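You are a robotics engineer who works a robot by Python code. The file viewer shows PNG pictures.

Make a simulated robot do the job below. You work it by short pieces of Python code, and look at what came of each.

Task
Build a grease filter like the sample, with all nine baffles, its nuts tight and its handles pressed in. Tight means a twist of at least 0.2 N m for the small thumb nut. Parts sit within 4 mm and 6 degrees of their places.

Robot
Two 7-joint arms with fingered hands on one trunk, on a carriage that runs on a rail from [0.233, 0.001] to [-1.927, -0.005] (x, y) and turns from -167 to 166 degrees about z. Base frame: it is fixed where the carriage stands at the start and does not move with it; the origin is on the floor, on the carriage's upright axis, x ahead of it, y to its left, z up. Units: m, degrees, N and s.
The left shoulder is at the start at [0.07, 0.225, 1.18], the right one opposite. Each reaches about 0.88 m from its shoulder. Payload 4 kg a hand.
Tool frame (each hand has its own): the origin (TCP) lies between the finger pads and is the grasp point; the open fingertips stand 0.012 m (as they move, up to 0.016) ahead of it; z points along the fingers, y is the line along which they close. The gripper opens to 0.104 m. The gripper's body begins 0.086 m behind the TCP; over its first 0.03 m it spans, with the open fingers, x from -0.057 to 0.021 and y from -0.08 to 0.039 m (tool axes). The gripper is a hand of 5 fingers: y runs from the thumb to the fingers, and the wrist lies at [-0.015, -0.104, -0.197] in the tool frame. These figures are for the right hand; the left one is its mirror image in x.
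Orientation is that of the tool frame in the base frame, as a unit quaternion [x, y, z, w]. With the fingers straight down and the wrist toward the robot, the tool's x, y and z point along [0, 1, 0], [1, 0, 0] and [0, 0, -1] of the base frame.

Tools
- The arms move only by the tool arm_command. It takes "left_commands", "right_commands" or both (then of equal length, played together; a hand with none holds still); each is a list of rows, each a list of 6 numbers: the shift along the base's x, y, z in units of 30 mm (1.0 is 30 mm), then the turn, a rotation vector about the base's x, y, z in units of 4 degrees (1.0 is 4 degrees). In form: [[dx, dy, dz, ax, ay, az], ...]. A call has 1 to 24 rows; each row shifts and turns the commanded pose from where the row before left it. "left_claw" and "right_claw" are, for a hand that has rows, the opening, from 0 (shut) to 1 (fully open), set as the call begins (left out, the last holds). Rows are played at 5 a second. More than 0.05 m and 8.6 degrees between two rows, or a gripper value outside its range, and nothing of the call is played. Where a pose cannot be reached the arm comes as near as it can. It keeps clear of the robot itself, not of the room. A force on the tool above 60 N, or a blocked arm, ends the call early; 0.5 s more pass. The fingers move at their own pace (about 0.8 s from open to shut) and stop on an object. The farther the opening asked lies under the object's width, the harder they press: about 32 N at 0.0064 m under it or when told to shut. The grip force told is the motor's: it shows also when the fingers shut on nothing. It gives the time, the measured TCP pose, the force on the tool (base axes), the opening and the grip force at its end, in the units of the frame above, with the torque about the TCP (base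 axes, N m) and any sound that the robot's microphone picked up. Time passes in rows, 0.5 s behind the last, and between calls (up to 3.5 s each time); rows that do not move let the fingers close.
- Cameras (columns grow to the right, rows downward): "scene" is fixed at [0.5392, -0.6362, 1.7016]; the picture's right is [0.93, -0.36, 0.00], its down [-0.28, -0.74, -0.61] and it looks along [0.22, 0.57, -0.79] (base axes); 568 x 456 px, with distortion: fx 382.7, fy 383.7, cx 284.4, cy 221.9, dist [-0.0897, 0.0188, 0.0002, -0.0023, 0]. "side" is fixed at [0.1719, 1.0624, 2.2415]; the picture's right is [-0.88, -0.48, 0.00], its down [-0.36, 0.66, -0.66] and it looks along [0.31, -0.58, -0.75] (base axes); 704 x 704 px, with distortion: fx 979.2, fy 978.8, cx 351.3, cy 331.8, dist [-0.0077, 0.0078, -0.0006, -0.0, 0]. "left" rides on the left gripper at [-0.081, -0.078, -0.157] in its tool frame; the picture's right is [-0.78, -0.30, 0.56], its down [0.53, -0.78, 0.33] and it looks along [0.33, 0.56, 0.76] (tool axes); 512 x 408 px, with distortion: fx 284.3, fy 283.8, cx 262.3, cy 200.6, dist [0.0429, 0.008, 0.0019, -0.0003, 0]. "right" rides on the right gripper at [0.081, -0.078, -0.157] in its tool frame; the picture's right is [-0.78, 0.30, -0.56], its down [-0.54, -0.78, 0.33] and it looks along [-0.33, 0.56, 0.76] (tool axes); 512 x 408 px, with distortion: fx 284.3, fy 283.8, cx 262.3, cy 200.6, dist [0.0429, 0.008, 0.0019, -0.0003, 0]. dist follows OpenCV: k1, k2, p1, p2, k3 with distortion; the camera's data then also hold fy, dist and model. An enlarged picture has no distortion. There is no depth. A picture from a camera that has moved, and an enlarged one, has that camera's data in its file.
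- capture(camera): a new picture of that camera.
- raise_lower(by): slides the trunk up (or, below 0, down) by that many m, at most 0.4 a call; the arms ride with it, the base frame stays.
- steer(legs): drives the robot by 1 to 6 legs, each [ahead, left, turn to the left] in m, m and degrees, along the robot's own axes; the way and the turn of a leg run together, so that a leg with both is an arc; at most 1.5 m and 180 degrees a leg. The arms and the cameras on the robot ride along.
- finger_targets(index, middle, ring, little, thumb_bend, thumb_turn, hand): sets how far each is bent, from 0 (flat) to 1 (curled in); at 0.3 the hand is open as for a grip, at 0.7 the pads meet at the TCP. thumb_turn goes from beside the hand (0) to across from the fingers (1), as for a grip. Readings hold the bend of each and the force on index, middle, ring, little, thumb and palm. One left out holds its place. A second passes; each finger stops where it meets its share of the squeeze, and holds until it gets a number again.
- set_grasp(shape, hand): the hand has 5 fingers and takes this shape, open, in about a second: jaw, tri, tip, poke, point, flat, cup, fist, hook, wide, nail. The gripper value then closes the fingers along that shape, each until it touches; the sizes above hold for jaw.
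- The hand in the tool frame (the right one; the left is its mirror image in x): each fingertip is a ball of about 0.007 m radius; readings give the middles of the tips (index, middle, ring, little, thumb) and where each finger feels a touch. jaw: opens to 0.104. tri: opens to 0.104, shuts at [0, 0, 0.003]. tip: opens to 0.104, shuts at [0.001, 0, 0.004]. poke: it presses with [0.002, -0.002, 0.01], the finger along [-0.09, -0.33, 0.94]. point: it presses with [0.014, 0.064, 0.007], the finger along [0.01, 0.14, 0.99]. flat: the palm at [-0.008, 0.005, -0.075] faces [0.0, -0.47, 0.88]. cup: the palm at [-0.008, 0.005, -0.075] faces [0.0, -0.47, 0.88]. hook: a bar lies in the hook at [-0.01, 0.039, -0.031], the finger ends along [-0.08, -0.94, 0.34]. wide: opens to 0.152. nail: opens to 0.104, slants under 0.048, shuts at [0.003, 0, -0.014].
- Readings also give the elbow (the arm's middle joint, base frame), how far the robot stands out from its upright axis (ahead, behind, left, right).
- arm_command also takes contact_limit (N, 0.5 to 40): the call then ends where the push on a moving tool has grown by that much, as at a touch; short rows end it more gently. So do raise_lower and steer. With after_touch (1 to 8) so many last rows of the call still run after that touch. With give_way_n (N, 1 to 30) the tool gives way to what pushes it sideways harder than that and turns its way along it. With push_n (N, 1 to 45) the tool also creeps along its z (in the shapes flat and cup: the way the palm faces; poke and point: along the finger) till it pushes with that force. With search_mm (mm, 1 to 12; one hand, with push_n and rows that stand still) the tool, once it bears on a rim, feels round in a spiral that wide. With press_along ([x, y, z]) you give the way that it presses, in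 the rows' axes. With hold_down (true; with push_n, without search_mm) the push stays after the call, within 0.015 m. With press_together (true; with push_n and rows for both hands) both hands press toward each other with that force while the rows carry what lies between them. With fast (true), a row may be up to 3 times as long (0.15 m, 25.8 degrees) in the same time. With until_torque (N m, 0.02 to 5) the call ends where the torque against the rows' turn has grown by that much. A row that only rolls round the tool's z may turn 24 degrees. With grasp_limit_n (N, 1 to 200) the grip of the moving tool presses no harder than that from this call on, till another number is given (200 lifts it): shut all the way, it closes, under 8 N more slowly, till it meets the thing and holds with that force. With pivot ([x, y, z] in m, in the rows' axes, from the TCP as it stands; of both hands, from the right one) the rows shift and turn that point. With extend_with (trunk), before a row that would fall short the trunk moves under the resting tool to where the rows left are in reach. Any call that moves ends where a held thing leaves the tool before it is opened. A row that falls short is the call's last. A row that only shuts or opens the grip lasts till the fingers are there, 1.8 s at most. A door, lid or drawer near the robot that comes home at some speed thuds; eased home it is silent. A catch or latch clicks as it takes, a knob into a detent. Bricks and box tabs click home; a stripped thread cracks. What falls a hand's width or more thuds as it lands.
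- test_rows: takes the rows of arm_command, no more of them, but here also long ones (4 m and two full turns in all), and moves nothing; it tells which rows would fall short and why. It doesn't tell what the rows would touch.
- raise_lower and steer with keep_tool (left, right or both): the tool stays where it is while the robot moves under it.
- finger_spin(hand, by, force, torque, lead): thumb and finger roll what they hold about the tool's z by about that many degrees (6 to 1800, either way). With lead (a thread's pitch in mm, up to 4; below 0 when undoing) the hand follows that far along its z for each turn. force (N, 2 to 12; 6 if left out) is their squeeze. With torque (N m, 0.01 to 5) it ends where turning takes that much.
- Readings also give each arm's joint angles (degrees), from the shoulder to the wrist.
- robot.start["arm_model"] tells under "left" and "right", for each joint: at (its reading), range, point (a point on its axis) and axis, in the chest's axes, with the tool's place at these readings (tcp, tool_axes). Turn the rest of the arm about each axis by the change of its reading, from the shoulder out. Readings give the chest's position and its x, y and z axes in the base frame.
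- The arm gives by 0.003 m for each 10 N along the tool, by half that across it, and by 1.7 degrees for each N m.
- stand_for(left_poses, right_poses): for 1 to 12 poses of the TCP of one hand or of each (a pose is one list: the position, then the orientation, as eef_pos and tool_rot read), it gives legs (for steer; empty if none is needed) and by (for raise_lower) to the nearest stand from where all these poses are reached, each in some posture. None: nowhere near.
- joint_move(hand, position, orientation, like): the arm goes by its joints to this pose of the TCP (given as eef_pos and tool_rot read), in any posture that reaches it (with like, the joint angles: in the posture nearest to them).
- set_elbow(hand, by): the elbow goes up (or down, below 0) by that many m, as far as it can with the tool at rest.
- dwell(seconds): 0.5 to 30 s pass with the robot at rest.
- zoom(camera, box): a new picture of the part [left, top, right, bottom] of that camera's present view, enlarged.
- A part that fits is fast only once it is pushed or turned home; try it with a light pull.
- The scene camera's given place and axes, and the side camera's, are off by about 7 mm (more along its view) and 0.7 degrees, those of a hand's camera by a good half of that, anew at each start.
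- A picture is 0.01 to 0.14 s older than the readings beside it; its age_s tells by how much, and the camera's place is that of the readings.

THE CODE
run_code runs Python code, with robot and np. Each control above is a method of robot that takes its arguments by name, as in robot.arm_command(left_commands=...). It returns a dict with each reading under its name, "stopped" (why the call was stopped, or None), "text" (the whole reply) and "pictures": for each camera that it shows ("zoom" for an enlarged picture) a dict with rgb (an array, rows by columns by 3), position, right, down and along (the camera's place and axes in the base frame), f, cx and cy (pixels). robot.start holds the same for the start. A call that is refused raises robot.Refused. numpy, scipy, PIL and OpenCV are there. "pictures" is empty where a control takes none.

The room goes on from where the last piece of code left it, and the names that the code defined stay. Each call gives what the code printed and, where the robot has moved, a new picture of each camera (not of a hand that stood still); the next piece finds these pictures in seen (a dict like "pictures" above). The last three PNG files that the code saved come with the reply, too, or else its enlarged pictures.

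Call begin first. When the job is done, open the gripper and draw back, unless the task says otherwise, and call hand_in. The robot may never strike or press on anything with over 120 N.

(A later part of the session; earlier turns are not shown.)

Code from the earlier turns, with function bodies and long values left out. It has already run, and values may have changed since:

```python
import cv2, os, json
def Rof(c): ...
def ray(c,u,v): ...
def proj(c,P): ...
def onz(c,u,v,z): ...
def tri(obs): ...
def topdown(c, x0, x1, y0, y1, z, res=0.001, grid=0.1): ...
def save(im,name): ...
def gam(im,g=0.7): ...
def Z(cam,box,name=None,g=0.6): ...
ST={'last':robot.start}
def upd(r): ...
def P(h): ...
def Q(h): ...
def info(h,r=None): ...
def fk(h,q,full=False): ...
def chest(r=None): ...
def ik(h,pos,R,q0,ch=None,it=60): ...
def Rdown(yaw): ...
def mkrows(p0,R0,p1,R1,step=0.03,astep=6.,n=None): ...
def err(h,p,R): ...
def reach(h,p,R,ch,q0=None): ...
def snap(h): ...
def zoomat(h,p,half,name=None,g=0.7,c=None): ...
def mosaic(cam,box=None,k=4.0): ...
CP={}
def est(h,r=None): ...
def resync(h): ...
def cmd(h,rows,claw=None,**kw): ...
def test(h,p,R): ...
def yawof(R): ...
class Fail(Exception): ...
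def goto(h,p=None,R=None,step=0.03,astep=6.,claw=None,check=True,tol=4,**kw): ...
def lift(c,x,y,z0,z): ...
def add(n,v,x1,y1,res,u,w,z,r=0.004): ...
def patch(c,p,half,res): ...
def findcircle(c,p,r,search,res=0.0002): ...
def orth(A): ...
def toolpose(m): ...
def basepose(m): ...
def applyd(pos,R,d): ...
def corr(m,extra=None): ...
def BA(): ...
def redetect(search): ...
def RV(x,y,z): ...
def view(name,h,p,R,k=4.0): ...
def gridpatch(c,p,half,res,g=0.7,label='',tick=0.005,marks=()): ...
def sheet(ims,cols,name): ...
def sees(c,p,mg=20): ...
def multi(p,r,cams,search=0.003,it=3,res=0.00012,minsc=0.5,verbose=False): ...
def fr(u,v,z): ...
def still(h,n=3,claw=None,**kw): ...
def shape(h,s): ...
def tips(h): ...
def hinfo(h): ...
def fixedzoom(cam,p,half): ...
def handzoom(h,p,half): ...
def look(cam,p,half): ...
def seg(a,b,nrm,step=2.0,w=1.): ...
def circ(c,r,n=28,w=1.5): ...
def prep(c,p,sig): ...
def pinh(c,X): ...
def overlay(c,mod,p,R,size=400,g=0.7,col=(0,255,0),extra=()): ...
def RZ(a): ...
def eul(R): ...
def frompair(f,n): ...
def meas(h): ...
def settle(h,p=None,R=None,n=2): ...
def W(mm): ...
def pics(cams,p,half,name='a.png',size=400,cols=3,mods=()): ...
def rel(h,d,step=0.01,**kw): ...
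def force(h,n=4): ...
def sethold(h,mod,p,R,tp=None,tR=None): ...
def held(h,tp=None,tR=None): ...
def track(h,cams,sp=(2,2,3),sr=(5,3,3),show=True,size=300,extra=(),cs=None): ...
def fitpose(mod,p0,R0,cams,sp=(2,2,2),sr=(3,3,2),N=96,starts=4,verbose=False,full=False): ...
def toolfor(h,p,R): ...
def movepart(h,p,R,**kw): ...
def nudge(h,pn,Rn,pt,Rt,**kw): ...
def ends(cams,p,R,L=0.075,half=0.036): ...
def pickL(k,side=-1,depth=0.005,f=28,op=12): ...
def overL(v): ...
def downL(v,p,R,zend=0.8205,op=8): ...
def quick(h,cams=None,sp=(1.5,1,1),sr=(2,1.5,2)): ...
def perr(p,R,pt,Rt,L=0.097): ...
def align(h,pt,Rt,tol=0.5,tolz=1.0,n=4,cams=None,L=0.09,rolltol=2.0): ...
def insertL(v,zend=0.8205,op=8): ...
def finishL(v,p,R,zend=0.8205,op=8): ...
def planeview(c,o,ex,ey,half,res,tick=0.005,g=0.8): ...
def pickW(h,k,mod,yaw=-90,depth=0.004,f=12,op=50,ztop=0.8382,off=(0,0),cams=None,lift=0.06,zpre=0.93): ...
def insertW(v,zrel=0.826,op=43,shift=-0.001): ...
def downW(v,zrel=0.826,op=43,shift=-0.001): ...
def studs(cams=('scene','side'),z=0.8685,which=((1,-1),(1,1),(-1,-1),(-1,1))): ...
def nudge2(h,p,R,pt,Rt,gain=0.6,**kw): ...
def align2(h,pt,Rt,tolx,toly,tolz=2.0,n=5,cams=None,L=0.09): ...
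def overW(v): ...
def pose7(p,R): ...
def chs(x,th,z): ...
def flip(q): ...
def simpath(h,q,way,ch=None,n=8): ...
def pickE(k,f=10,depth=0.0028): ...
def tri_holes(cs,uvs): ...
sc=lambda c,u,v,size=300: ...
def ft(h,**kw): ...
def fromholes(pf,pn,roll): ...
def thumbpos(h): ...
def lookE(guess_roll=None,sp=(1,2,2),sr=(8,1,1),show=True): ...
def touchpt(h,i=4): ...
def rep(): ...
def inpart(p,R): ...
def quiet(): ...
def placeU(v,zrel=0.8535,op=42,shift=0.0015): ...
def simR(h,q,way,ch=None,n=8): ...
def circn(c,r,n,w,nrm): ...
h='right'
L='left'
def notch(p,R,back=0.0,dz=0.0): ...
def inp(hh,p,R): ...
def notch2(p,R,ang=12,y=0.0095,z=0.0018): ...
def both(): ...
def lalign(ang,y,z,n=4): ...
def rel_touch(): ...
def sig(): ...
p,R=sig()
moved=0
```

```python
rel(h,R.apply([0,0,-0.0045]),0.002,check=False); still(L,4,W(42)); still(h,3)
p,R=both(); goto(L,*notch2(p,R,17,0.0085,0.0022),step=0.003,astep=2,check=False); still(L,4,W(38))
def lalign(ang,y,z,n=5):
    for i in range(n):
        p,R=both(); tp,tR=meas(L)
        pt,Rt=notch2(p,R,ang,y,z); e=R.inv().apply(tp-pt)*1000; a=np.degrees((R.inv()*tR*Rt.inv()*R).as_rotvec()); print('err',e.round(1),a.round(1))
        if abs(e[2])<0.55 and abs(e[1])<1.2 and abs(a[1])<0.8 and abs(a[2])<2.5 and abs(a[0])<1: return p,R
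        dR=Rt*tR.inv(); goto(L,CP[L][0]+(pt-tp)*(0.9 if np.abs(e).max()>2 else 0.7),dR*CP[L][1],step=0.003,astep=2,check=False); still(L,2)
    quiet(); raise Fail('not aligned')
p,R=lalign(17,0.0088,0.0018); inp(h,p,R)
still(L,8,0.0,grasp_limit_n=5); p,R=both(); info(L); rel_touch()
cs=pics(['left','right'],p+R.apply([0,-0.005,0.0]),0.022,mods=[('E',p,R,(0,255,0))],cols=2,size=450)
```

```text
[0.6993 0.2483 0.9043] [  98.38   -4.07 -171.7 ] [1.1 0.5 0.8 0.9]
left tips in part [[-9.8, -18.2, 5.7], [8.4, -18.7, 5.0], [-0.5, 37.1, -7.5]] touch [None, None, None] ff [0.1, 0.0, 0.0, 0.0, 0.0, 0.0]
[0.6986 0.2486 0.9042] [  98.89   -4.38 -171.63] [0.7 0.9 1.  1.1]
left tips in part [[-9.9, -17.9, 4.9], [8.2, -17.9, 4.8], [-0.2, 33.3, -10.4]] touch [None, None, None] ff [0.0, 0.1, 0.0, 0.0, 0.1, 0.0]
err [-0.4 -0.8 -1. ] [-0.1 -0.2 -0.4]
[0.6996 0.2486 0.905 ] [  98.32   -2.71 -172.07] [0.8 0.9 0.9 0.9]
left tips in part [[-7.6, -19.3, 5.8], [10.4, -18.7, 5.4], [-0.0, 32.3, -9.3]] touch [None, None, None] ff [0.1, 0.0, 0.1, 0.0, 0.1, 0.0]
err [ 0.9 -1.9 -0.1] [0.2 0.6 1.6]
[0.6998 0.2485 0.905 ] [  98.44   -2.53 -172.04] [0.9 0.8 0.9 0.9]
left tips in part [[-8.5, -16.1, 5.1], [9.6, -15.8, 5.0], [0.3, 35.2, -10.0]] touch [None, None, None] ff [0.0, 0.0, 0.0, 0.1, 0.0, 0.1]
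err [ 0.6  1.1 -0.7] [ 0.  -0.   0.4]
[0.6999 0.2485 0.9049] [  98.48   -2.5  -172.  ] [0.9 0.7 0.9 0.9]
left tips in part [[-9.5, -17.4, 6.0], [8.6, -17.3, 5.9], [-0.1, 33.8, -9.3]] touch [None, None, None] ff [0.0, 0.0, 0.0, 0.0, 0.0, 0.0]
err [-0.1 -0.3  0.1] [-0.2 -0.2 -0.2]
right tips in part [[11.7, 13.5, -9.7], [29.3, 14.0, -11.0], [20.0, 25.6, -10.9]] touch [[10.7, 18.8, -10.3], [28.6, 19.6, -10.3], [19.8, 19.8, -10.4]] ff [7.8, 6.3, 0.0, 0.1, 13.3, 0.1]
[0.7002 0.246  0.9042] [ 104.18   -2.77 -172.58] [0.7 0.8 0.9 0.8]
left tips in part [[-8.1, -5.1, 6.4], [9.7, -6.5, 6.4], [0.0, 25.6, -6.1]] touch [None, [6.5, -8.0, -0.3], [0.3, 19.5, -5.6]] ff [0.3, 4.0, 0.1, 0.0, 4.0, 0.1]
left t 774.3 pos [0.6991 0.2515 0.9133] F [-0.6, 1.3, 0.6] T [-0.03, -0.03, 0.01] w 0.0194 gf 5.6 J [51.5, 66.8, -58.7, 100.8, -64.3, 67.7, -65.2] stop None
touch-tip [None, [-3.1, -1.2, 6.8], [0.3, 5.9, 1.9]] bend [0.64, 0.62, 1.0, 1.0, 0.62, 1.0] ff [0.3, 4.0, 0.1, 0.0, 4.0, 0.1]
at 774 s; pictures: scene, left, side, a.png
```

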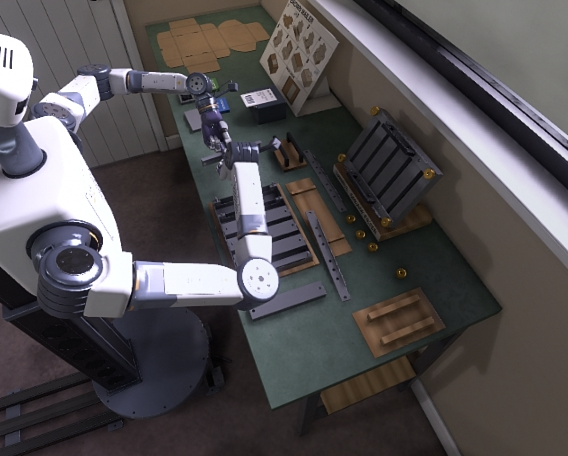

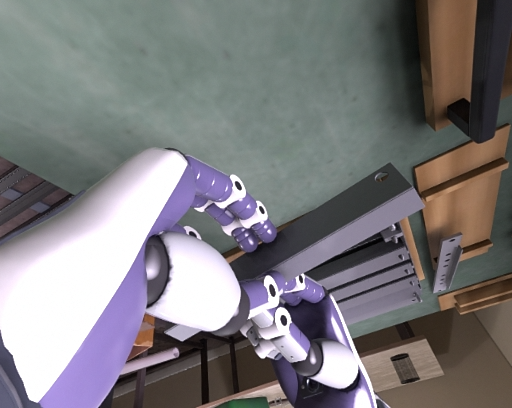

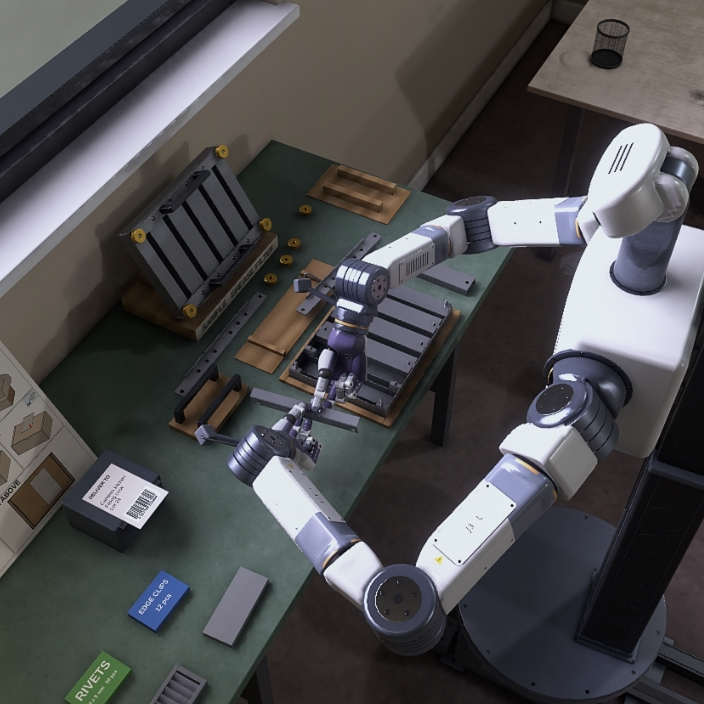

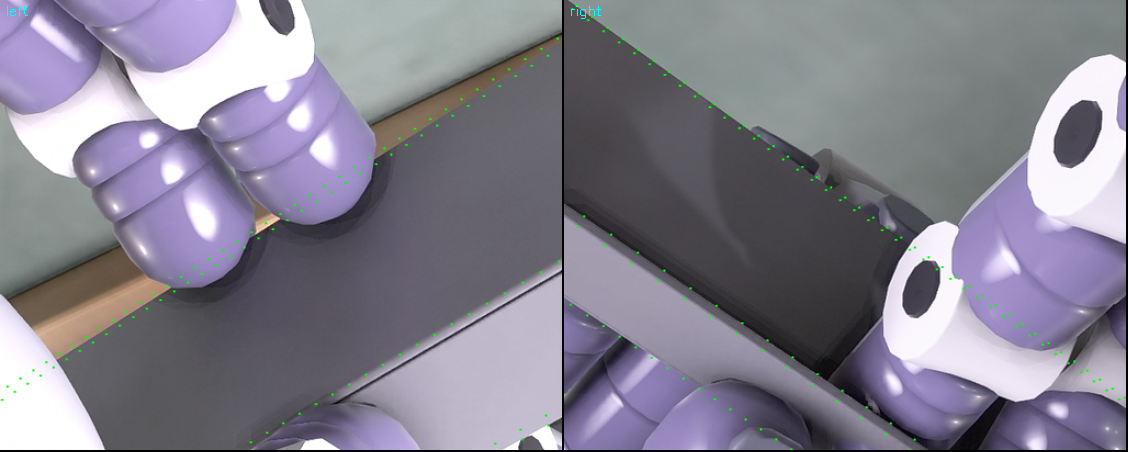

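```python
still(L,4,0.0,grasp_limit_n=7); p,R=both(); rel_touch()
still(L,4,0.0,grasp_limit_n=9); p,R=both(); rel_touch()
still(L,8); p,R=both(); rel_touch(); info(L); info(h); inp(h,p,R)
print('angle',np.degrees((R.inv()*meas(L)[1]*Rdown(-90).inv()).as_rotvec()))
cs=pics(['left','right'],p+R.apply([0,-0.005,0.0]),0.022,mods=[('E',p,R,(0,255,0))],cols=2,size=450)
```

```text
[0.7005 0.2462 0.9045] [ 103.81   -2.09 -172.63] [0.8 0.8 0.9 0.8]
left tips in part [[-6.8, -5.0, 6.5], [8.9, -8.0, 6.8], [0.0, 25.2, -5.9]] touch [[-11.4, -8.9, -0.5], [6.1, -6.5, -1.2], [-0.8, 20.1, -5.6]] ff [1.6, 5.2, 0.0, 0.0, 6.3, 0.1]
touch-tip [[-4.5, 0.9, 8.0], [-2.7, -4.4, 6.9], [-0.8, 4.9, 1.7]] bend [0.65, 0.62, 1.0, 1.0, 0.62, 1.0] ff [1.6, 5.2, 0.0, 0.0, 6.3, 0.1]
[0.7003 0.2449 0.9033] [ 105.1    -3.01 -174.26] [1.1 0.9 0.9 0.5]
left tips in part [[-8.9, -1.3, 6.5], [10.1, -5.5, 6.2], [-0.2, 25.9, -5.0]] touch [[-13.6, -4.6, -0.7], [4.6, -7.8, -1.0], [-0.1, 20.0, -4.9]] ff [2.8, 7.4, 0.0, 0.1, 7.0, 0.0]
touch-tip [[-4.4, 0.2, 8.1], [-5.2, -0.8, 7.8], [0.2, 5.5, 2.3]] bend [0.66, 0.62, 1.0, 1.0, 0.63, 1.0] ff [2.8, 7.4, 0.0, 0.1, 7.0, 0.0]
[0.6999 0.245  0.9033] [ 104.98   -3.7  -174.56] [1.  1.  0.9 0.5]
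left tips in part [[-8.1, -1.6, 7.0], [9.6, -5.6, 6.2], [-0.3, 25.9, -4.9]] touch [[-13.3, -4.0, -0.0], [4.8, -7.8, -0.9], [0.2, 20.9, -5.6]] ff [2.5, 7.0, 0.0, 0.0, 7.0, 0.0]
touch-tip [[-4.9, -0.5, 7.6], [-4.4, -0.8, 7.6], [0.7, 4.3, 2.6]] bend [0.66, 0.62, 1.0, 1.0, 0.63, 1.0] ff [2.5, 7.0, 0.0, 0.0, 7.0, 0.0]
left t 777.8 pos [0.6992 0.2514 0.9133] F [0.1, 0.9, 0.3] T [0.03, -0.05, 0.01] w 0.018 gf 8.7 J [51.5, 66.8, -58.7, 100.9, -64.3, 67.6, -65.1] stop None
right t 777.8 pos [0.6802 0.2338 0.9262] F [0.1, -0.2, -1.5] T [-0.07, 0.03, -0.06] w 0.0 gf 16.3 J [59.8, 11.9, -67.7, 95.1, 75.3, -65.2, 159.0] stop None
right tips in part [[12.4, 13.4, -9.4], [30.0, 13.3, -11.4], [21.5, 24.2, -12.2]] touch [[11.9, 18.1, -7.4], [29.4, 18.1, -12.2], [20.9, 20.3, -12.1]] ff [11.4, 5.1, 0.1, 0.1, 13.5, 0.0]
angle [-23.6603   2.3888  -1.5905]
at 778 s; pictures: scene, side, a.png
```

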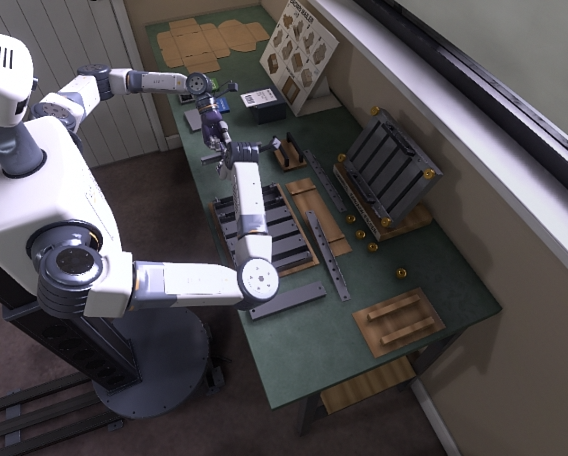

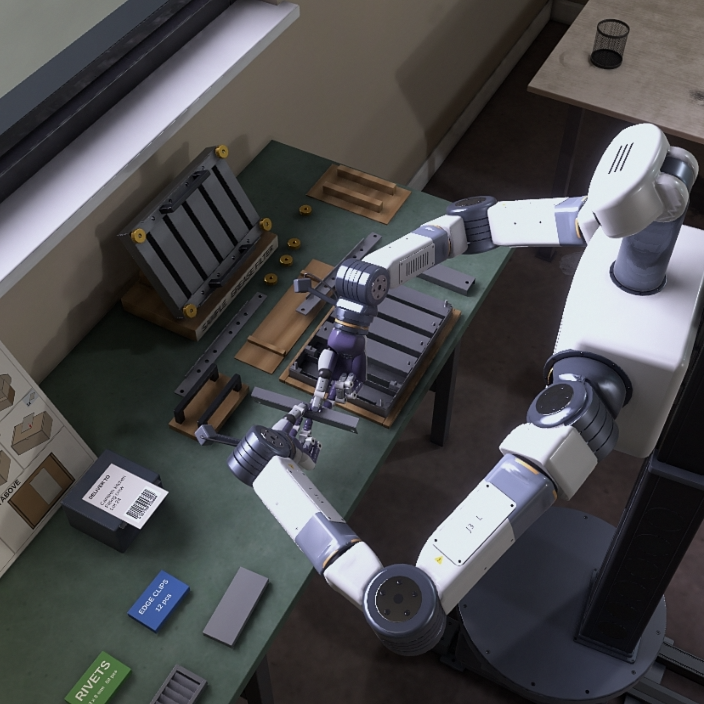

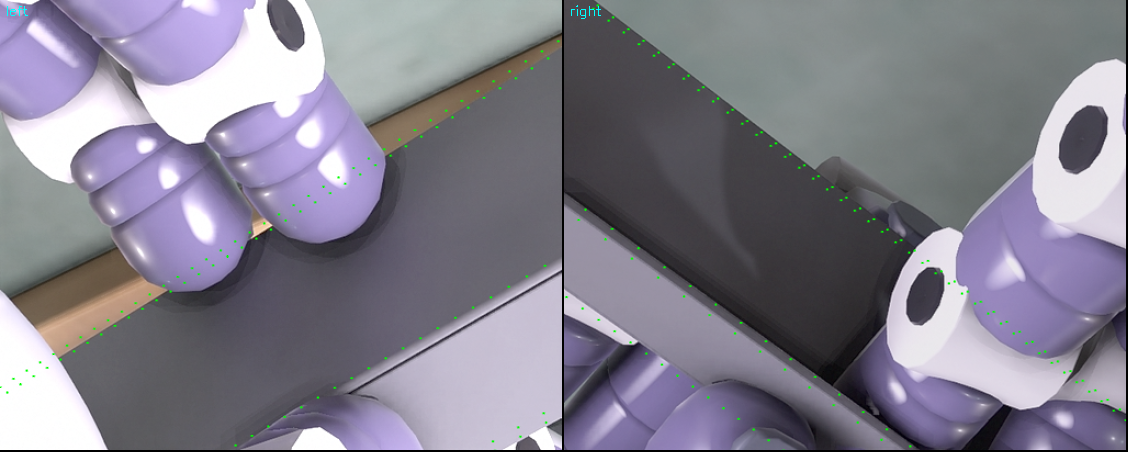

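```python
still(L,4,W(42)); tz=CP[L][1].apply([0,0,-1]); rel(L,tz*0.05,0.012)
ims=[]
def fview(lbl):
    tp,tR=meas(L); c=look('left',tp+tR.apply([0,0,-0.008]),0.045); im=overlay(c,None,None,None,330); cv2.putText(im,lbl,(60,15),0,0.5,(0,255,255),1); ims.append(im)
    c=look('right',tp+tR.apply([0,0,-0.008]),0.045); ims.append(overlay(c,None,None,None,330))
    print(lbl,ST['last']['left_gripper_width'],(tips(L)*1000).round(1)[[0,1,4]].tolist(),ST['last']['left_bend'])
for b in (0.7,0.75,0.8):
    ft(L,index=b,middle=b,thumb_bend=0.4); fview(str(b))
shape(L,'nail'); still(L,5,W(35)); fview('nail35'); still(L,5,W(20)); fview('nail20')
sheet(ims,4,'a.png')
```

```text
0.7 0.0517 [[-7.1, 19.5, 6.2], [12.1, 19.7, 6.1], [3.4, -47.2, 2.7]] [0.59, 0.6, 0.95, 0.96, 0.4, 1.0]
0.75 0.0356 [[-6.5, 2.1, 1.5], [10.4, -1.1, -1.8], [3.4, -47.2, 2.7]] [0.72, 0.74, 0.95, 0.96, 0.41, 1.0]
0.8 0.0317 [[-5.1, -2.9, -1.9], [9.6, -8.0, -11.2], [3.1, -48.7, 3.6]] [0.74, 0.78, 0.95, 0.96, 0.37, 1.0]
nail35 0.035 [[-2.2, 25.1, -13.9], [9.4, -3.8, -46.5], [-1.6, -25.4, -15.1]] [0.68, 0.93, 0.95, 0.96, 0.47, 1.0]
nail20 0.0199 [[-2.5, 16.7, -14.1], [9.5, -4.8, -48.2], [-2.3, -18.4, -14.9]] [0.72, 0.93, 0.95, 0.96, 0.5, 1.0]
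at 791 s; pictures: scene, left, side, a.png
```

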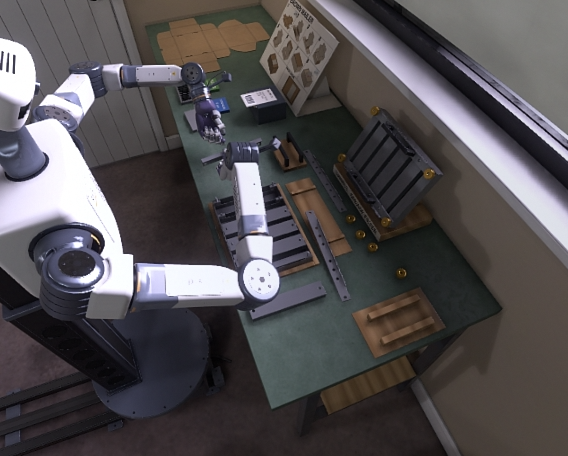

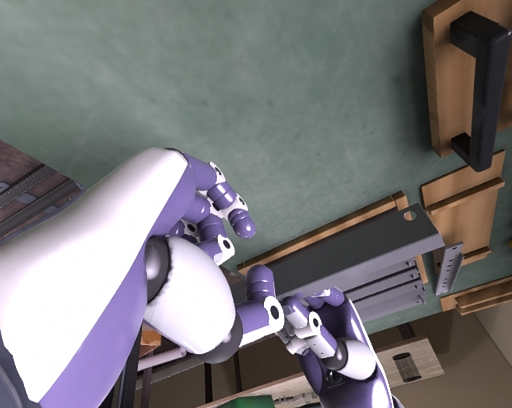

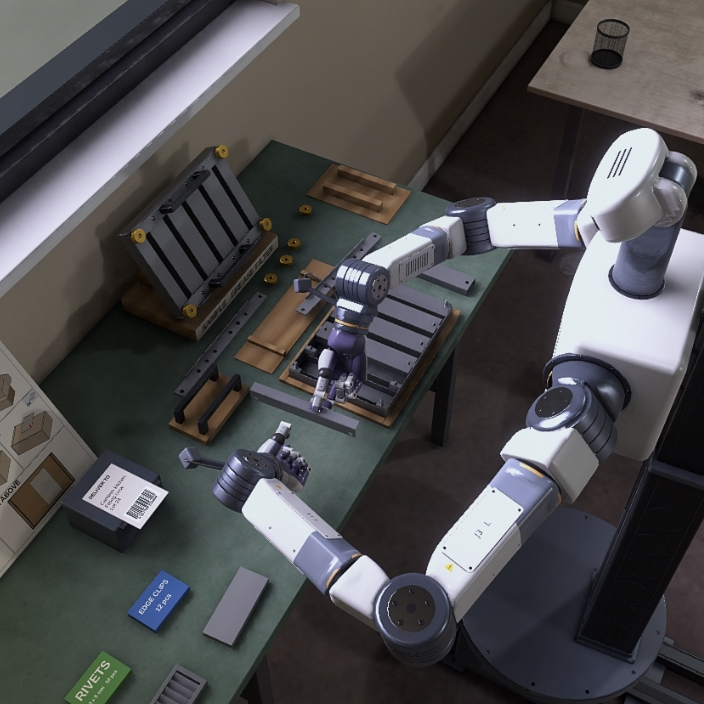

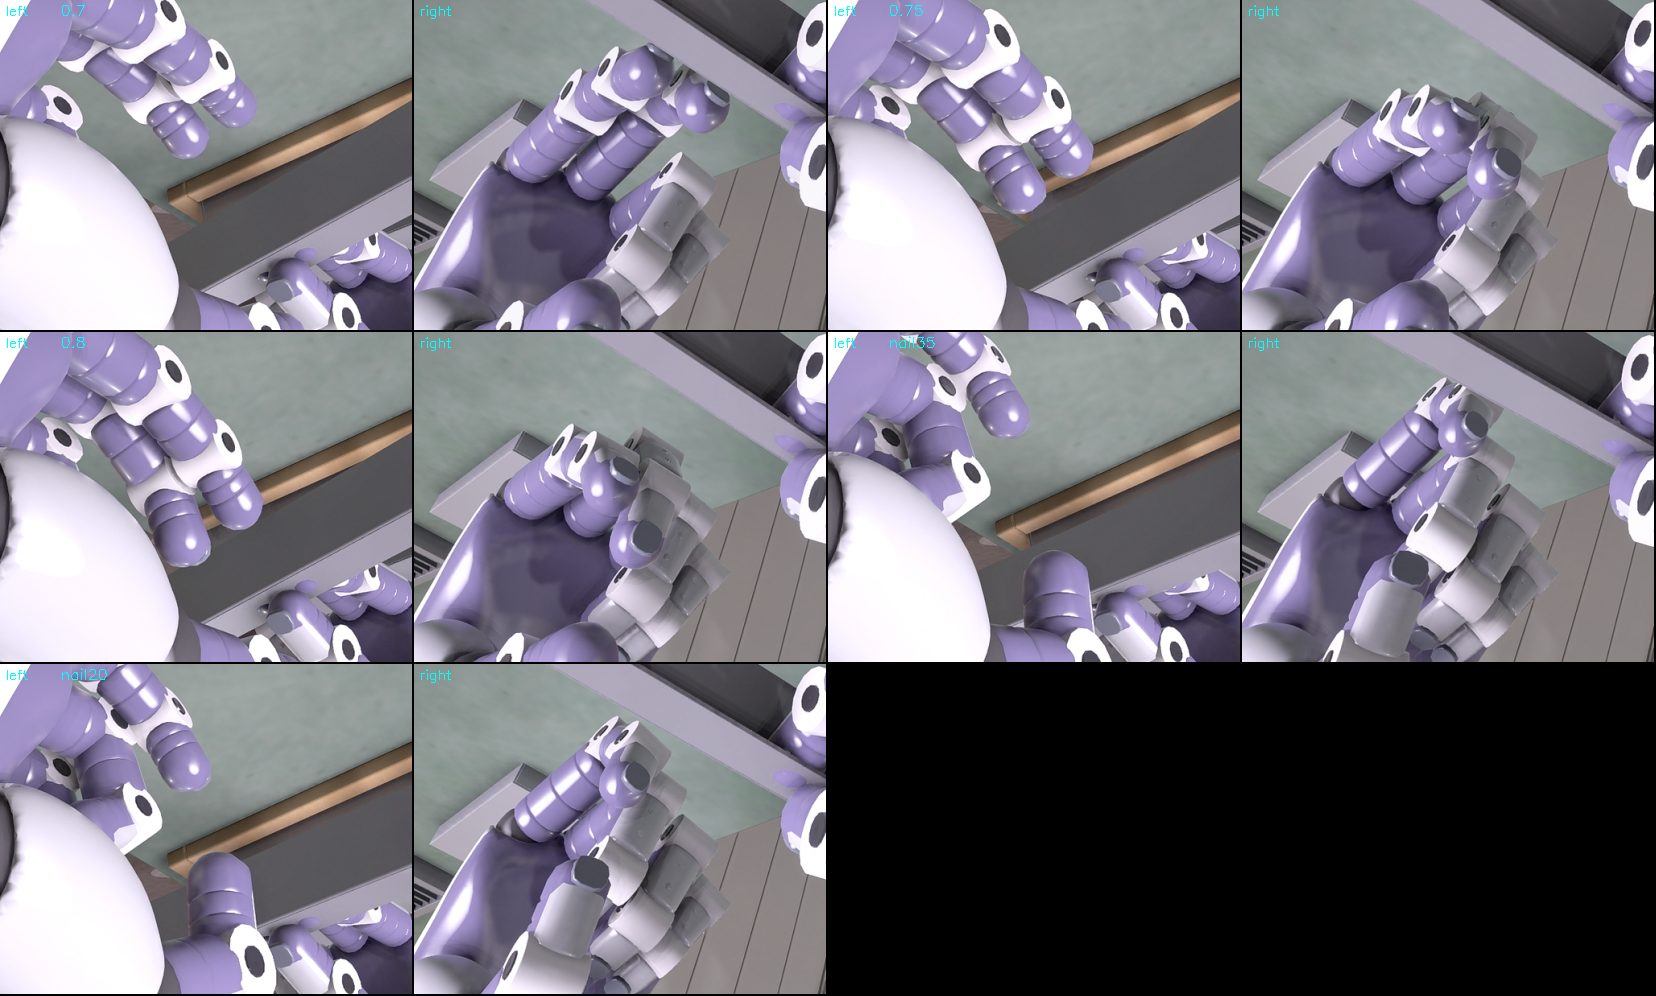

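```python
tp,tR=meas(L); c=look('left',tp+tR.apply([0,0,-0.015]),0.05)
o=tp+tR.apply([-0.0095,0,-0.015]); im=planeview(c,o,tR.apply([0,1,0]),tR.apply([0,0,1]),0.05,0.00015)
for t in tips(L)[[0,4]]:
    cv2.circle(im,(int(333+t[1]/0.00015),int(333+(t[2]+0.015)/0.00015)),int(0.007/0.00015),(0,255,0),1)
c2=look('right',tp+tR.apply([0,0,-0.012]),0.028)
sheet([im,overlay(c2,None,None,None,660)],2,'a.png'); hinfo(L); print(ST['last']['chest'] if 'chest' in ST['last'] else [k for k in ST['last'] if 'chest' in k])
p,R=both(); inp('right',p,R)
```

```text
nail w 0.0199 gf 0.1 bend [0.72, 0.93, 0.95, 0.96, 0.5, 1.0] ff [0.0, 0.0, 0.0, 0.0, 0.0, 0.1] tips [[-2.5, 16.7, -14.1], [9.5, -4.8, -48.2], [24.7, -7.5, -55.2], [36.3, -8.6, -61.4], [-2.3, -18.4, -14.9]]
['chest position', 'chest axes']
[0.7022 0.248  0.907 ] [  95.49    2.49 -174.6 ] [1.  0.8 0.8 0.5]
left tips in part [[2.9, 6.4, 70.4], [13.9, 36.5, 97.6], [0.0, 40.5, 62.6]] touch [None, None, None] ff [0.0, 0.0, 0.0, 0.0, 0.0, 0.1]
right tips in part [[11.0, 15.2, -9.8], [29.8, 13.4, -12.1], [20.4, 25.4, -11.1]] touch [[10.7, 18.0, -10.7], [30.1, 18.4, -10.7], [20.8, 21.1, -10.8]] ff [8.5, 6.4, 0.0, 0.0, 14.2, 0.1]
at 791 s; pictures: a.png
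```

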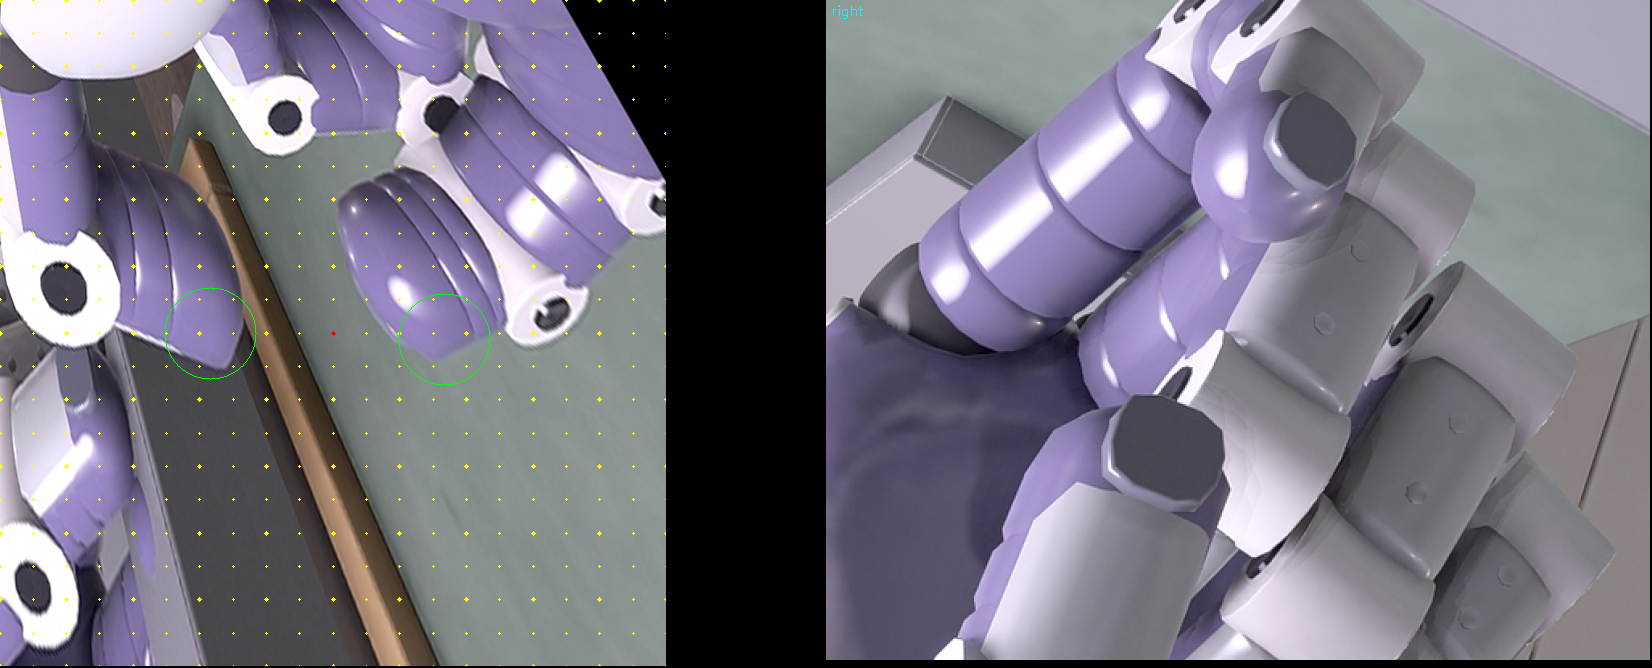

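```python
still(L,4,W(38)); resync(L); hinfo(L)
MID=np.array([-0.002,-0.0002,-0.0145])
def notch2(p,R,ang=17,y=0.0093,z=-0.0012,back=0.0):
    Rt=R*RV(-ang,0,0)*Rdown(-90); return p+R.apply([0,y,z])-Rt.apply(MID+[0,0,back]),Rt
p,R=both(); goto(L,*notch2(p,R,back=0.03),step=0.01,astep=2); still(L,2)
p,R=both(); r=goto(L,*notch2(p,R,back=0.002),step=0.004,astep=2,contact_limit=2); still(L,2)
p,R=lalign(17,0.0093,-0.0012); hinfo(L); info(L)
cs=pics(['left','right','side'],p+R.apply([0,0.008,0.0]),0.036,mods=[('E',p,R,(0,255,0))],cols=3,size=420)
```

```text
nail w 0.0382 gf 0.1 bend [0.66, 0.93, 0.95, 0.96, 0.45, 1.0] ff [0.1, 0.0, 0.1, 0.0, 0.0, 0.1] tips [[-2.1, 25.7, -13.8], [9.5, -4.8, -48.2], [24.7, -7.5, -55.2], [36.3, -8.6, -61.4], [-1.1, -26.1, -15.5]]
[0.7017 0.2481 0.9066] [  95.86    1.11 -173.67] [1.1 0.9 0.9 0.6]
left tips in part [[2.2, -1.6, 72.2], [12.4, 37.2, 97.5], [0.0, 48.9, 60.8]] touch [None, None, None] ff [0.1, 0.0, 0.1, 0.0, 0.0, 0.1]
[0.7016 0.2481 0.9066] [  96.      1.03 -173.66] [1.1 0.9 0.9 0.9]
left tips in part [[1.0, -6.5, 33.6], [12.5, 32.8, 57.6], [1.8, 43.6, 20.2]] touch [None, None, None] ff [0.1, 0.0, 0.1, 0.0, 0.0, 0.1]
[0.7017 0.2479 0.9066] [  96.04    0.56 -173.92] [1.1 0.5 0.8 1.1]
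left tips in part [[0.8, -14.2, 7.1], [12.7, 25.0, 31.0], [1.9, 35.9, -6.4]] touch [None, None, None] ff [0.0, 0.1, 0.0, 0.0, 0.1, 0.0]
err [0.8 1.5 1.4] [ 0.1  0.4 -0.3]
[0.7013 0.2485 0.9059] [  96.32   -0.14 -172.96] [1.1 0.8 0.9 1. ]
left tips in part [[-0.7, -15.5, 6.1], [11.0, 23.7, 30.1], [1.2, 34.5, -7.6]] touch [None, None, None] ff [0.0, 0.0, 0.0, 0.0, 0.0, 0.0]
err [0.  0.1 0.3] [-0.2 -1.  -0.8]
[0.7014 0.2484 0.906 ] [  96.32   -0.13 -173.03] [1.1 0.9 0.9 1.1]
left tips in part [[-0.5, -15.6, 5.6], [11.2, 23.6, 29.6], [0.6, 34.5, -7.9]] touch [None, None, None] ff [0.0, 0.0, 0.0, 0.0, 0.0, 0.0]
err [-0.4  0.1 -0.1] [ 0.  -0.1 -0.2]
nail w 0.0382 gf 0.2 bend [0.66, 0.93, 0.95, 0.96, 0.45, 1.0] ff [0.0, 0.0, 0.0, 0.0, 0.0, 0.0] tips [[-2.1, 25.7, -13.8], [9.5, -4.8, -48.2], [24.7, -7.5, -55.2], [36.3, -8.6, -61.4], [-1.1, -26.1, -15.5]]
left t 798.3 pos [0.7006 0.2346 0.9125] F [0.7, 0.5, -0.2] T [0.03, 0.01, 0.0] w 0.0382 gf 0.2 J [53.1, 65.4, -58.7, 103.9, -68.6, 67.1, -61.4] stop None
at 798 s; pictures: scene, left, side, a.png
```

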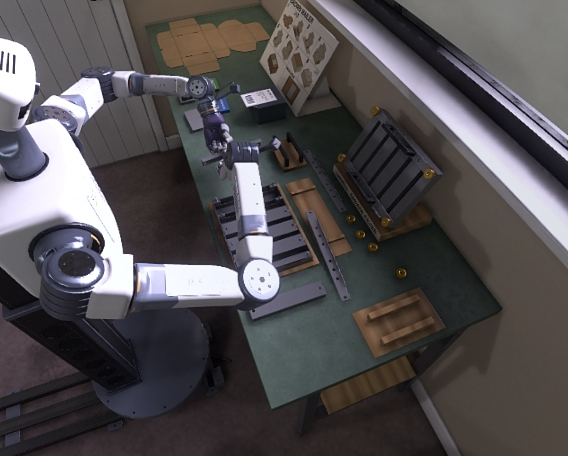

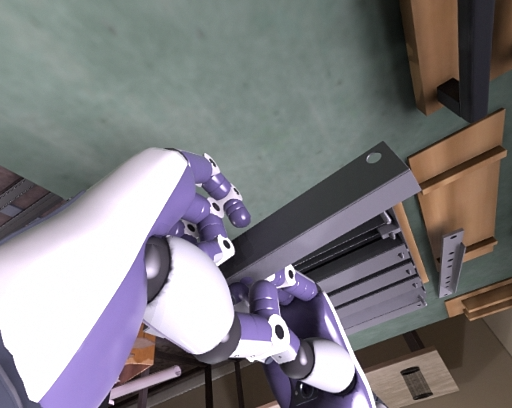

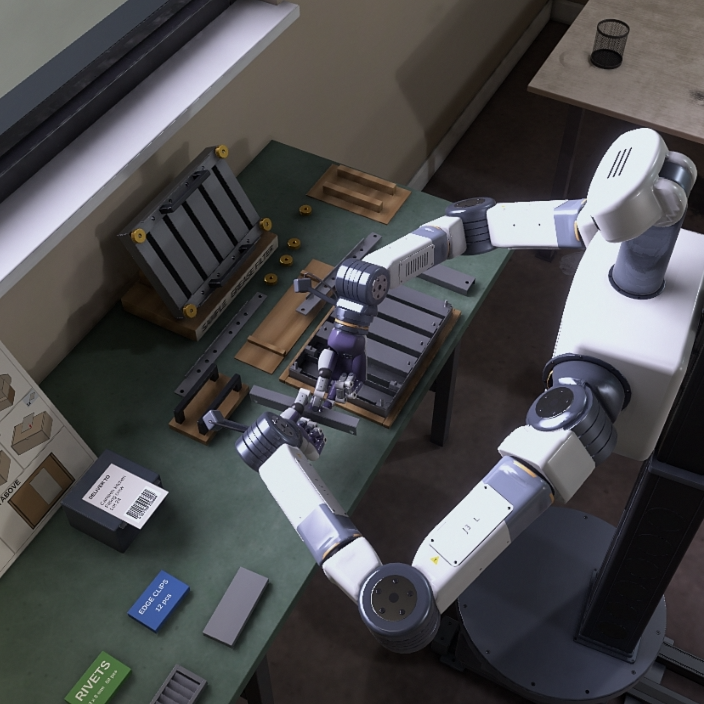

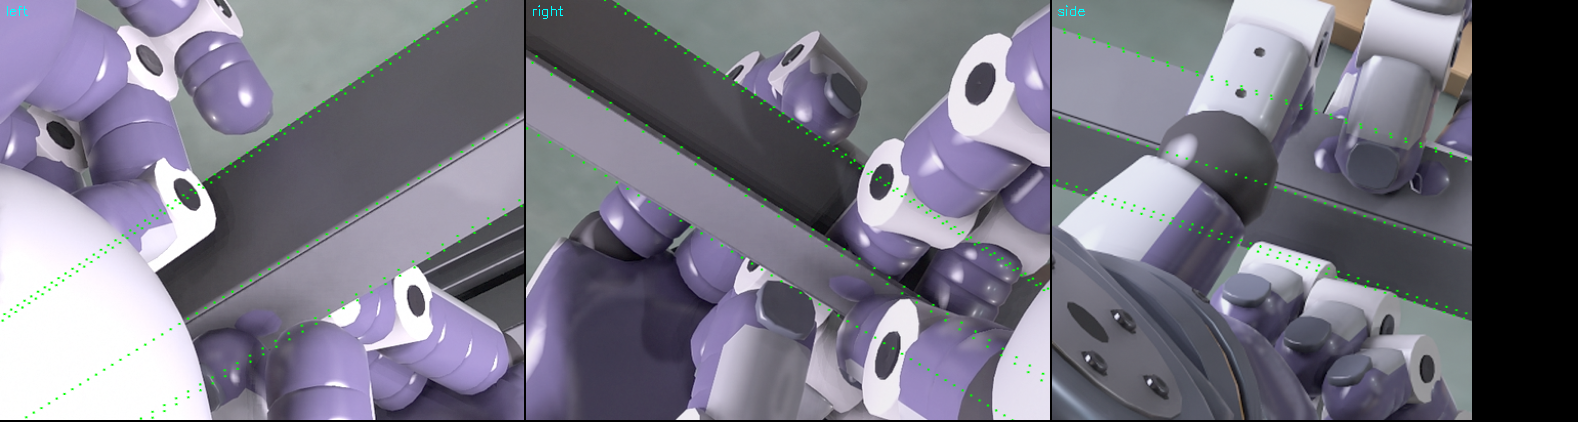

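```python
still(L,8,0.0,grasp_limit_n=5); p,R=both(); info(L); rel_touch()
still(L,4,0.0,grasp_limit_n=9); p,R=both(); rel_touch()
still(L,8); p,R=both(); rel_touch(); info(L); info(h); inp(h,p,R); hinfo(L)
print('angle',np.degrees((R.inv()*meas(L)[1]*Rdown(-90).inv()).as_rotvec()))
cs=pics(['left','right'],p+R.apply([0,0.002,0.0]),0.028,mods=[('E',p,R,(0,255,0))],cols=2,size=500)
```

```text
[0.7023 0.2466 0.906 ] [  98.51    0.37 -175.08] [0.8 0.9 0.9 1. ]
left tips in part [[0.2, -9.6, 6.8], [12.9, 27.0, 39.8], [-0.3, 28.4, -5.4]] touch [[2.4, -6.8, 0.5], None, [3.5, 19.9, -11.4]] ff [5.5, 0.0, 0.0, 0.0, 3.9, 0.0]
left t 801.1 pos [0.7005 0.2351 0.9125] F [-0.6, 1.4, 0.3] T [-0.03, 0.0, 0.02] w 0.0245 gf 5.2 J [53.1, 65.5, -58.7, 103.9, -68.5, 67.1, -61.4] stop None
touch-tip [[2.4, -4.7, 4.9], None, [4.0, 6.1, 8.3]] bend [0.71, 1.0, 1.0, 1.0, 0.5, 1.0] ff [5.5, 0.0, 0.0, 0.0, 3.9, 0.0]
[0.7023 0.2466 0.906 ] [  98.32    0.43 -175.11] [0.8 0.9 0.9 1. ]
left tips in part [[0.3, -9.6, 6.8], [12.7, 25.6, 36.6], [-0.3, 28.5, -5.3]] touch [[0.8, -7.0, 0.8], None, [3.2, 20.7, -11.0]] ff [5.5, 0.0, 0.1, 0.1, 3.8, 0.0]
touch-tip [[0.7, -4.4, 4.8], None, [3.7, 5.5, 7.8]] bend [0.71, 0.98, 0.99, 1.0, 0.5, 1.0] ff [5.5, 0.0, 0.1, 0.1, 3.8, 0.0]
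[0.7023 0.2465 0.9061] [  98.21    0.77 -175.08] [0.8 0.9 0.9 1. ]
left tips in part [[0.4, -9.6, 6.8], [12.6, 25.6, 36.7], [-0.4, 28.5, -5.2]] touch [[1.3, -6.9, 0.5], None, [2.3, 20.4, -11.1]] ff [5.5, 0.0, 0.0, 0.0, 4.2, 0.0]
touch-tip [[1.1, -4.6, 5.0], None, [2.9, 5.8, 8.1]] bend [0.71, 0.98, 0.99, 1.0, 0.5, 1.0] ff [5.5, 0.0, 0.0, 0.0, 4.2, 0.0]
left t 803.7 pos [0.7004 0.2351 0.9126] F [-1.0, 1.4, 0.4] T [0.0, 0.01, -0.01] w 0.0243 gf 4.9 J [53.1, 65.5, -58.7, 103.9, -68.5, 67.1, -61.4] stop None
right t 803.7 pos [0.6804 0.2332 0.9263] F [1.1, -0.9, -1.8] T [-0.01, -0.02, -0.07] w 0.0 gf 15.5 J [60.5, 12.0, -67.3, 95.5, 75.8, -65.7, 159.5] stop None
right tips in part [[13.0, 15.3, -9.0], [30.4, 12.6, -12.1], [21.9, 24.4, -11.5]] touch [[12.8, 18.8, -9.7], [30.2, 19.6, -11.6], [21.9, 19.3, -10.5]] ff [9.9, 6.5, 0.1, 0.1, 14.9, 0.1]
nail w 0.0243 gf 4.9 bend [0.71, 0.98, 0.99, 1.0, 0.5, 1.0] ff [5.5, 0.0, 0.0, 0.0, 4.2, 0.0] tips [[-2.4, 20.1, -13.9], [8.9, -3.3, -54.0], [25.4, -5.5, -61.1], [35.5, -7.1, -66.8], [-2.5, -19.8, -14.9]]
angle [-18.8751   2.0232   0.7525]
at 804 s; pictures: scene, left, side, a.png
```

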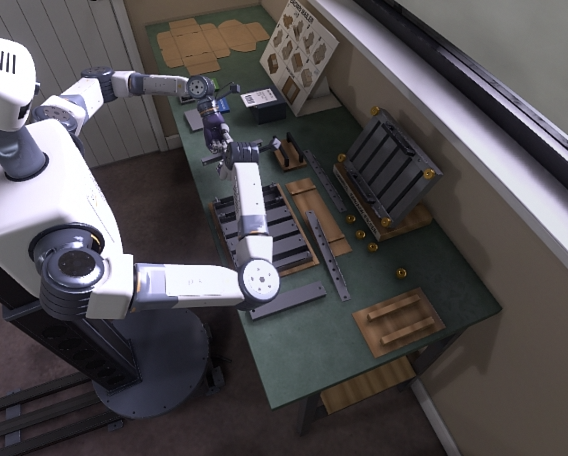

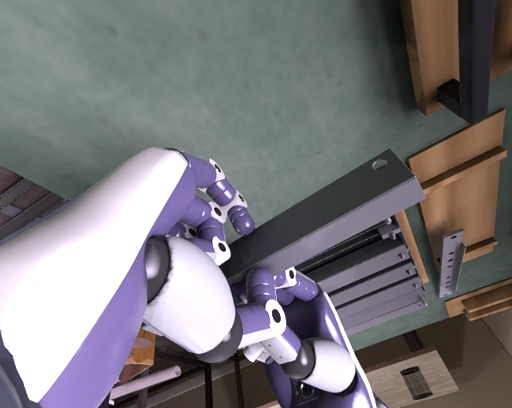

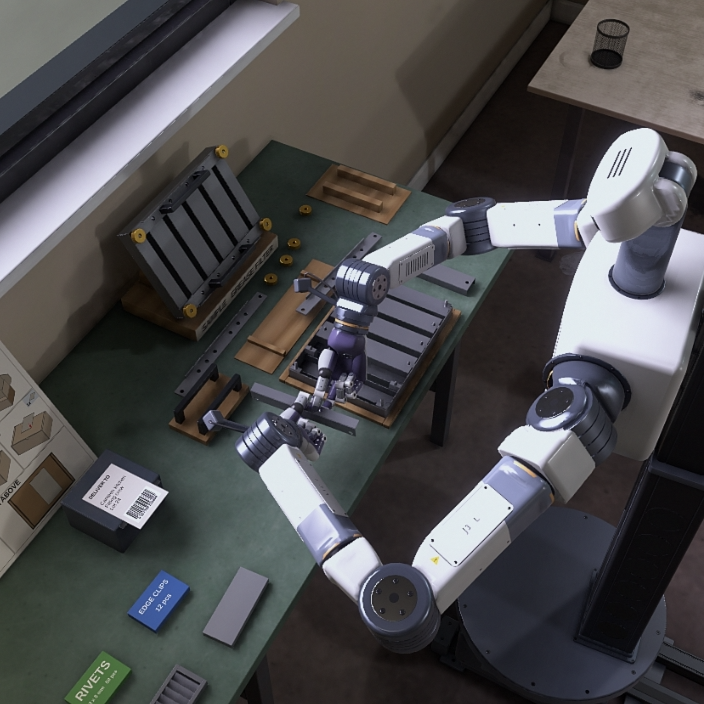

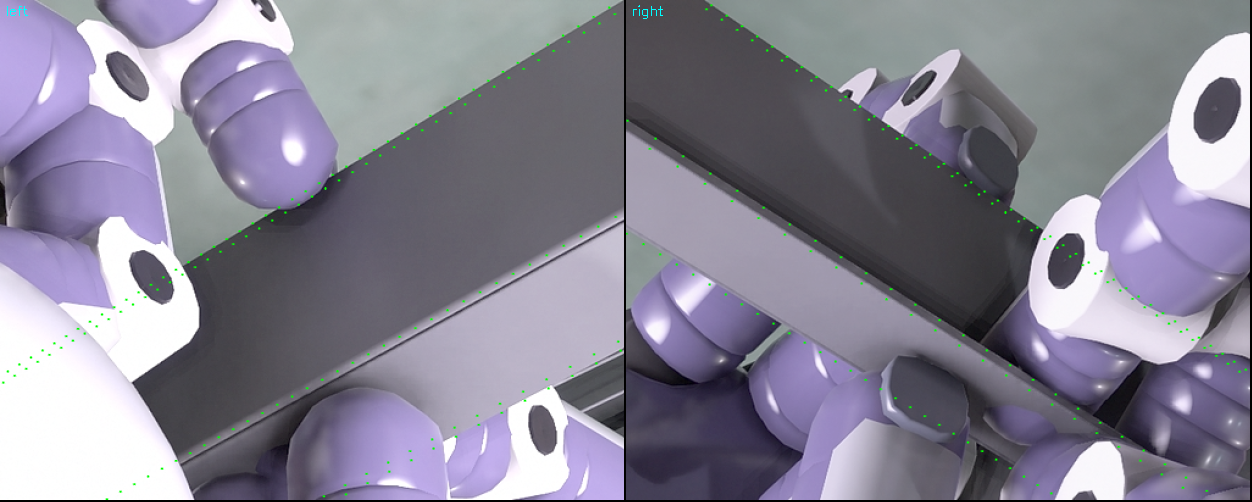

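```python
still(L,5,W(38)); still(L,1)
p,R=both(); goto(L,*notch2(p,R,9.5,0.0090,0.0016),step=0.003,astep=2,check=False); still(L,2)
p,R=lalign(9.5,0.0090,0.0016)
still(L,8,0.0,grasp_limit_n=8); p,R=both(); info(L); rel_touch()
still(L,8); p,R=both(); rel_touch(); info(L); info(h); inp(h,p,R); hinfo(L)
print('angle',np.degrees((R.inv()*meas(L)[1]*Rdown(-90).inv()).as_rotvec()))
cs=pics(['left','right'],p+R.apply([0,0.006,0.0]),0.028,mods=[('E',p,R,(0,255,0))],cols=2,size=500)
```

```text
[0.7016 0.2479 0.9065] [  97.34    0.8  -173.42] [0.9 0.9 0.9 1. ]
left tips in part [[-0.3, -15.6, 7.1], [10.0, 22.3, 28.9], [0.3, 34.3, -8.4]] touch [None, None, None] ff [0.0, 0.1, 0.0, 0.0, 0.0, 0.0]
[0.7014 0.2479 0.9065] [  97.18    0.89 -173.39] [1.  0.8 0.9 0.6]
left tips in part [[-0.6, -16.1, 4.2], [10.2, 17.9, 31.5], [0.8, 35.6, -3.5]] touch [None, None, None] ff [0.0, 0.1, 0.0, 0.0, 0.1, 0.0]
err [-0.3  0.4 -1.4] [0.3 0.3 0. ]
[0.7014 0.2479 0.9065] [  97.23    0.83 -173.4 ] [1.1 0.8 0.9 0.6]
left tips in part [[-0.7, -16.8, 5.0], [9.8, 17.2, 32.3], [0.7, 34.9, -2.8]] touch [None, None, None] ff [0.0, 0.0, 0.1, 0.0, 0.0, 0.0]
err [-0.3 -0.3 -0.7] [ 0.3 -0.1 -0. ]
[0.7017 0.2478 0.9062] [  97.51    0.57 -173.36] [0.8 0.9 0.9 0.7]
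left tips in part [[-0.4, -16.5, 6.4], [10.2, 18.0, 33.1], [1.1, 35.0, -2.4]] touch [None, None, None] ff [0.1, 0.0, 0.1, 0.1, 0.0, 0.1]
err [ 0.1 -0.3  0.3] [-0.8 -0.2 -0. ]
[0.7025 0.2469 0.907 ] [  97.97    2.28 -174.78] [1.  0.9 0.8 0.7]
left tips in part [[0.1, -11.2, 6.2], [12.2, 18.9, 41.2], [0.1, 26.7, 0.0]] touch [[2.0, -7.7, 0.7], None, [2.6, 19.9, -4.8]] ff [5.1, 0.0, 0.0, 0.0, 3.4, 0.1]
left t 812.0 pos [0.7009 0.2362 0.9135] F [-0.6, 1.4, -0.3] T [-0.02, 0.04, -0.03] w 0.0239 gf 4.4 J [48.1, 66.1, -56.2, 101.2, -60.2, 64.1, -70.5] stop None
touch-tip [[2.1, -4.4, 4.8], None, [2.5, 5.9, 6.0]] bend [0.71, 0.97, 0.99, 1.0, 0.5, 1.0] ff [5.1, 0.0, 0.0, 0.0, 3.4, 0.1]
[0.7027 0.2469 0.907 ] [  98.08    2.3  -174.85] [0.9 0.9 0.9 0.8]
left tips in part [[0.3, -11.1, 6.2], [12.4, 19.1, 41.1], [0.3, 26.8, -0.1]] touch [[2.4, -7.7, 1.4], None, [3.3, 20.1, -4.5]] ff [5.1, 0.0, 0.1, 0.0, 3.4, 0.0]
touch-tip [[2.3, -4.2, 4.0], None, [3.0, 5.8, 5.6]] bend [0.71, 0.97, 0.99, 1.0, 0.5, 1.0] ff [5.1, 0.0, 0.1, 0.0, 3.4, 0.0]
left t 813.7 pos [0.7009 0.2362 0.9136] F [0.1, 1.4, 0.3] T [0.0, 0.01, 0.0] w 0.0239 gf 4.7 J [48.1, 66.1, -56.2, 101.2, -60.2, 64.1, -70.5] stop None
right t 813.7 pos [0.6803 0.2333 0.9265] F [0.4, -1.1, 0.0] T [-0.01, -0.04, -0.03] w 0.0 gf 16.2 J [60.5, 12.0, -67.4, 95.5, 75.8, -65.7, 159.5] stop None
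right tips in part [[13.0, 15.0, -9.0], [30.4, 12.8, -12.0], [20.7, 24.0, -10.8]] touch [[12.6, 18.9, -10.0], [30.4, 19.2, -11.8], [20.3, 18.8, -10.9]] ff [8.8, 7.0, 0.0, 0.0, 15.5, 0.0]
nail w 0.0239 gf 4.7 bend [0.71, 0.97, 0.99, 1.0, 0.5, 1.0] ff [5.1, 0.0, 0.1, 0.0, 3.4, 0.0] tips [[-3.0, 19.4, -13.8], [8.9, -3.3, -54.0], [25.0, -6.2, -60.7], [36.1, -7.7, -66.5], [-1.9, -19.0, -14.8]]
angle [-10.8637   1.4092   1.6405]
at 814 s; pictures: scene, left, side, a.png
```

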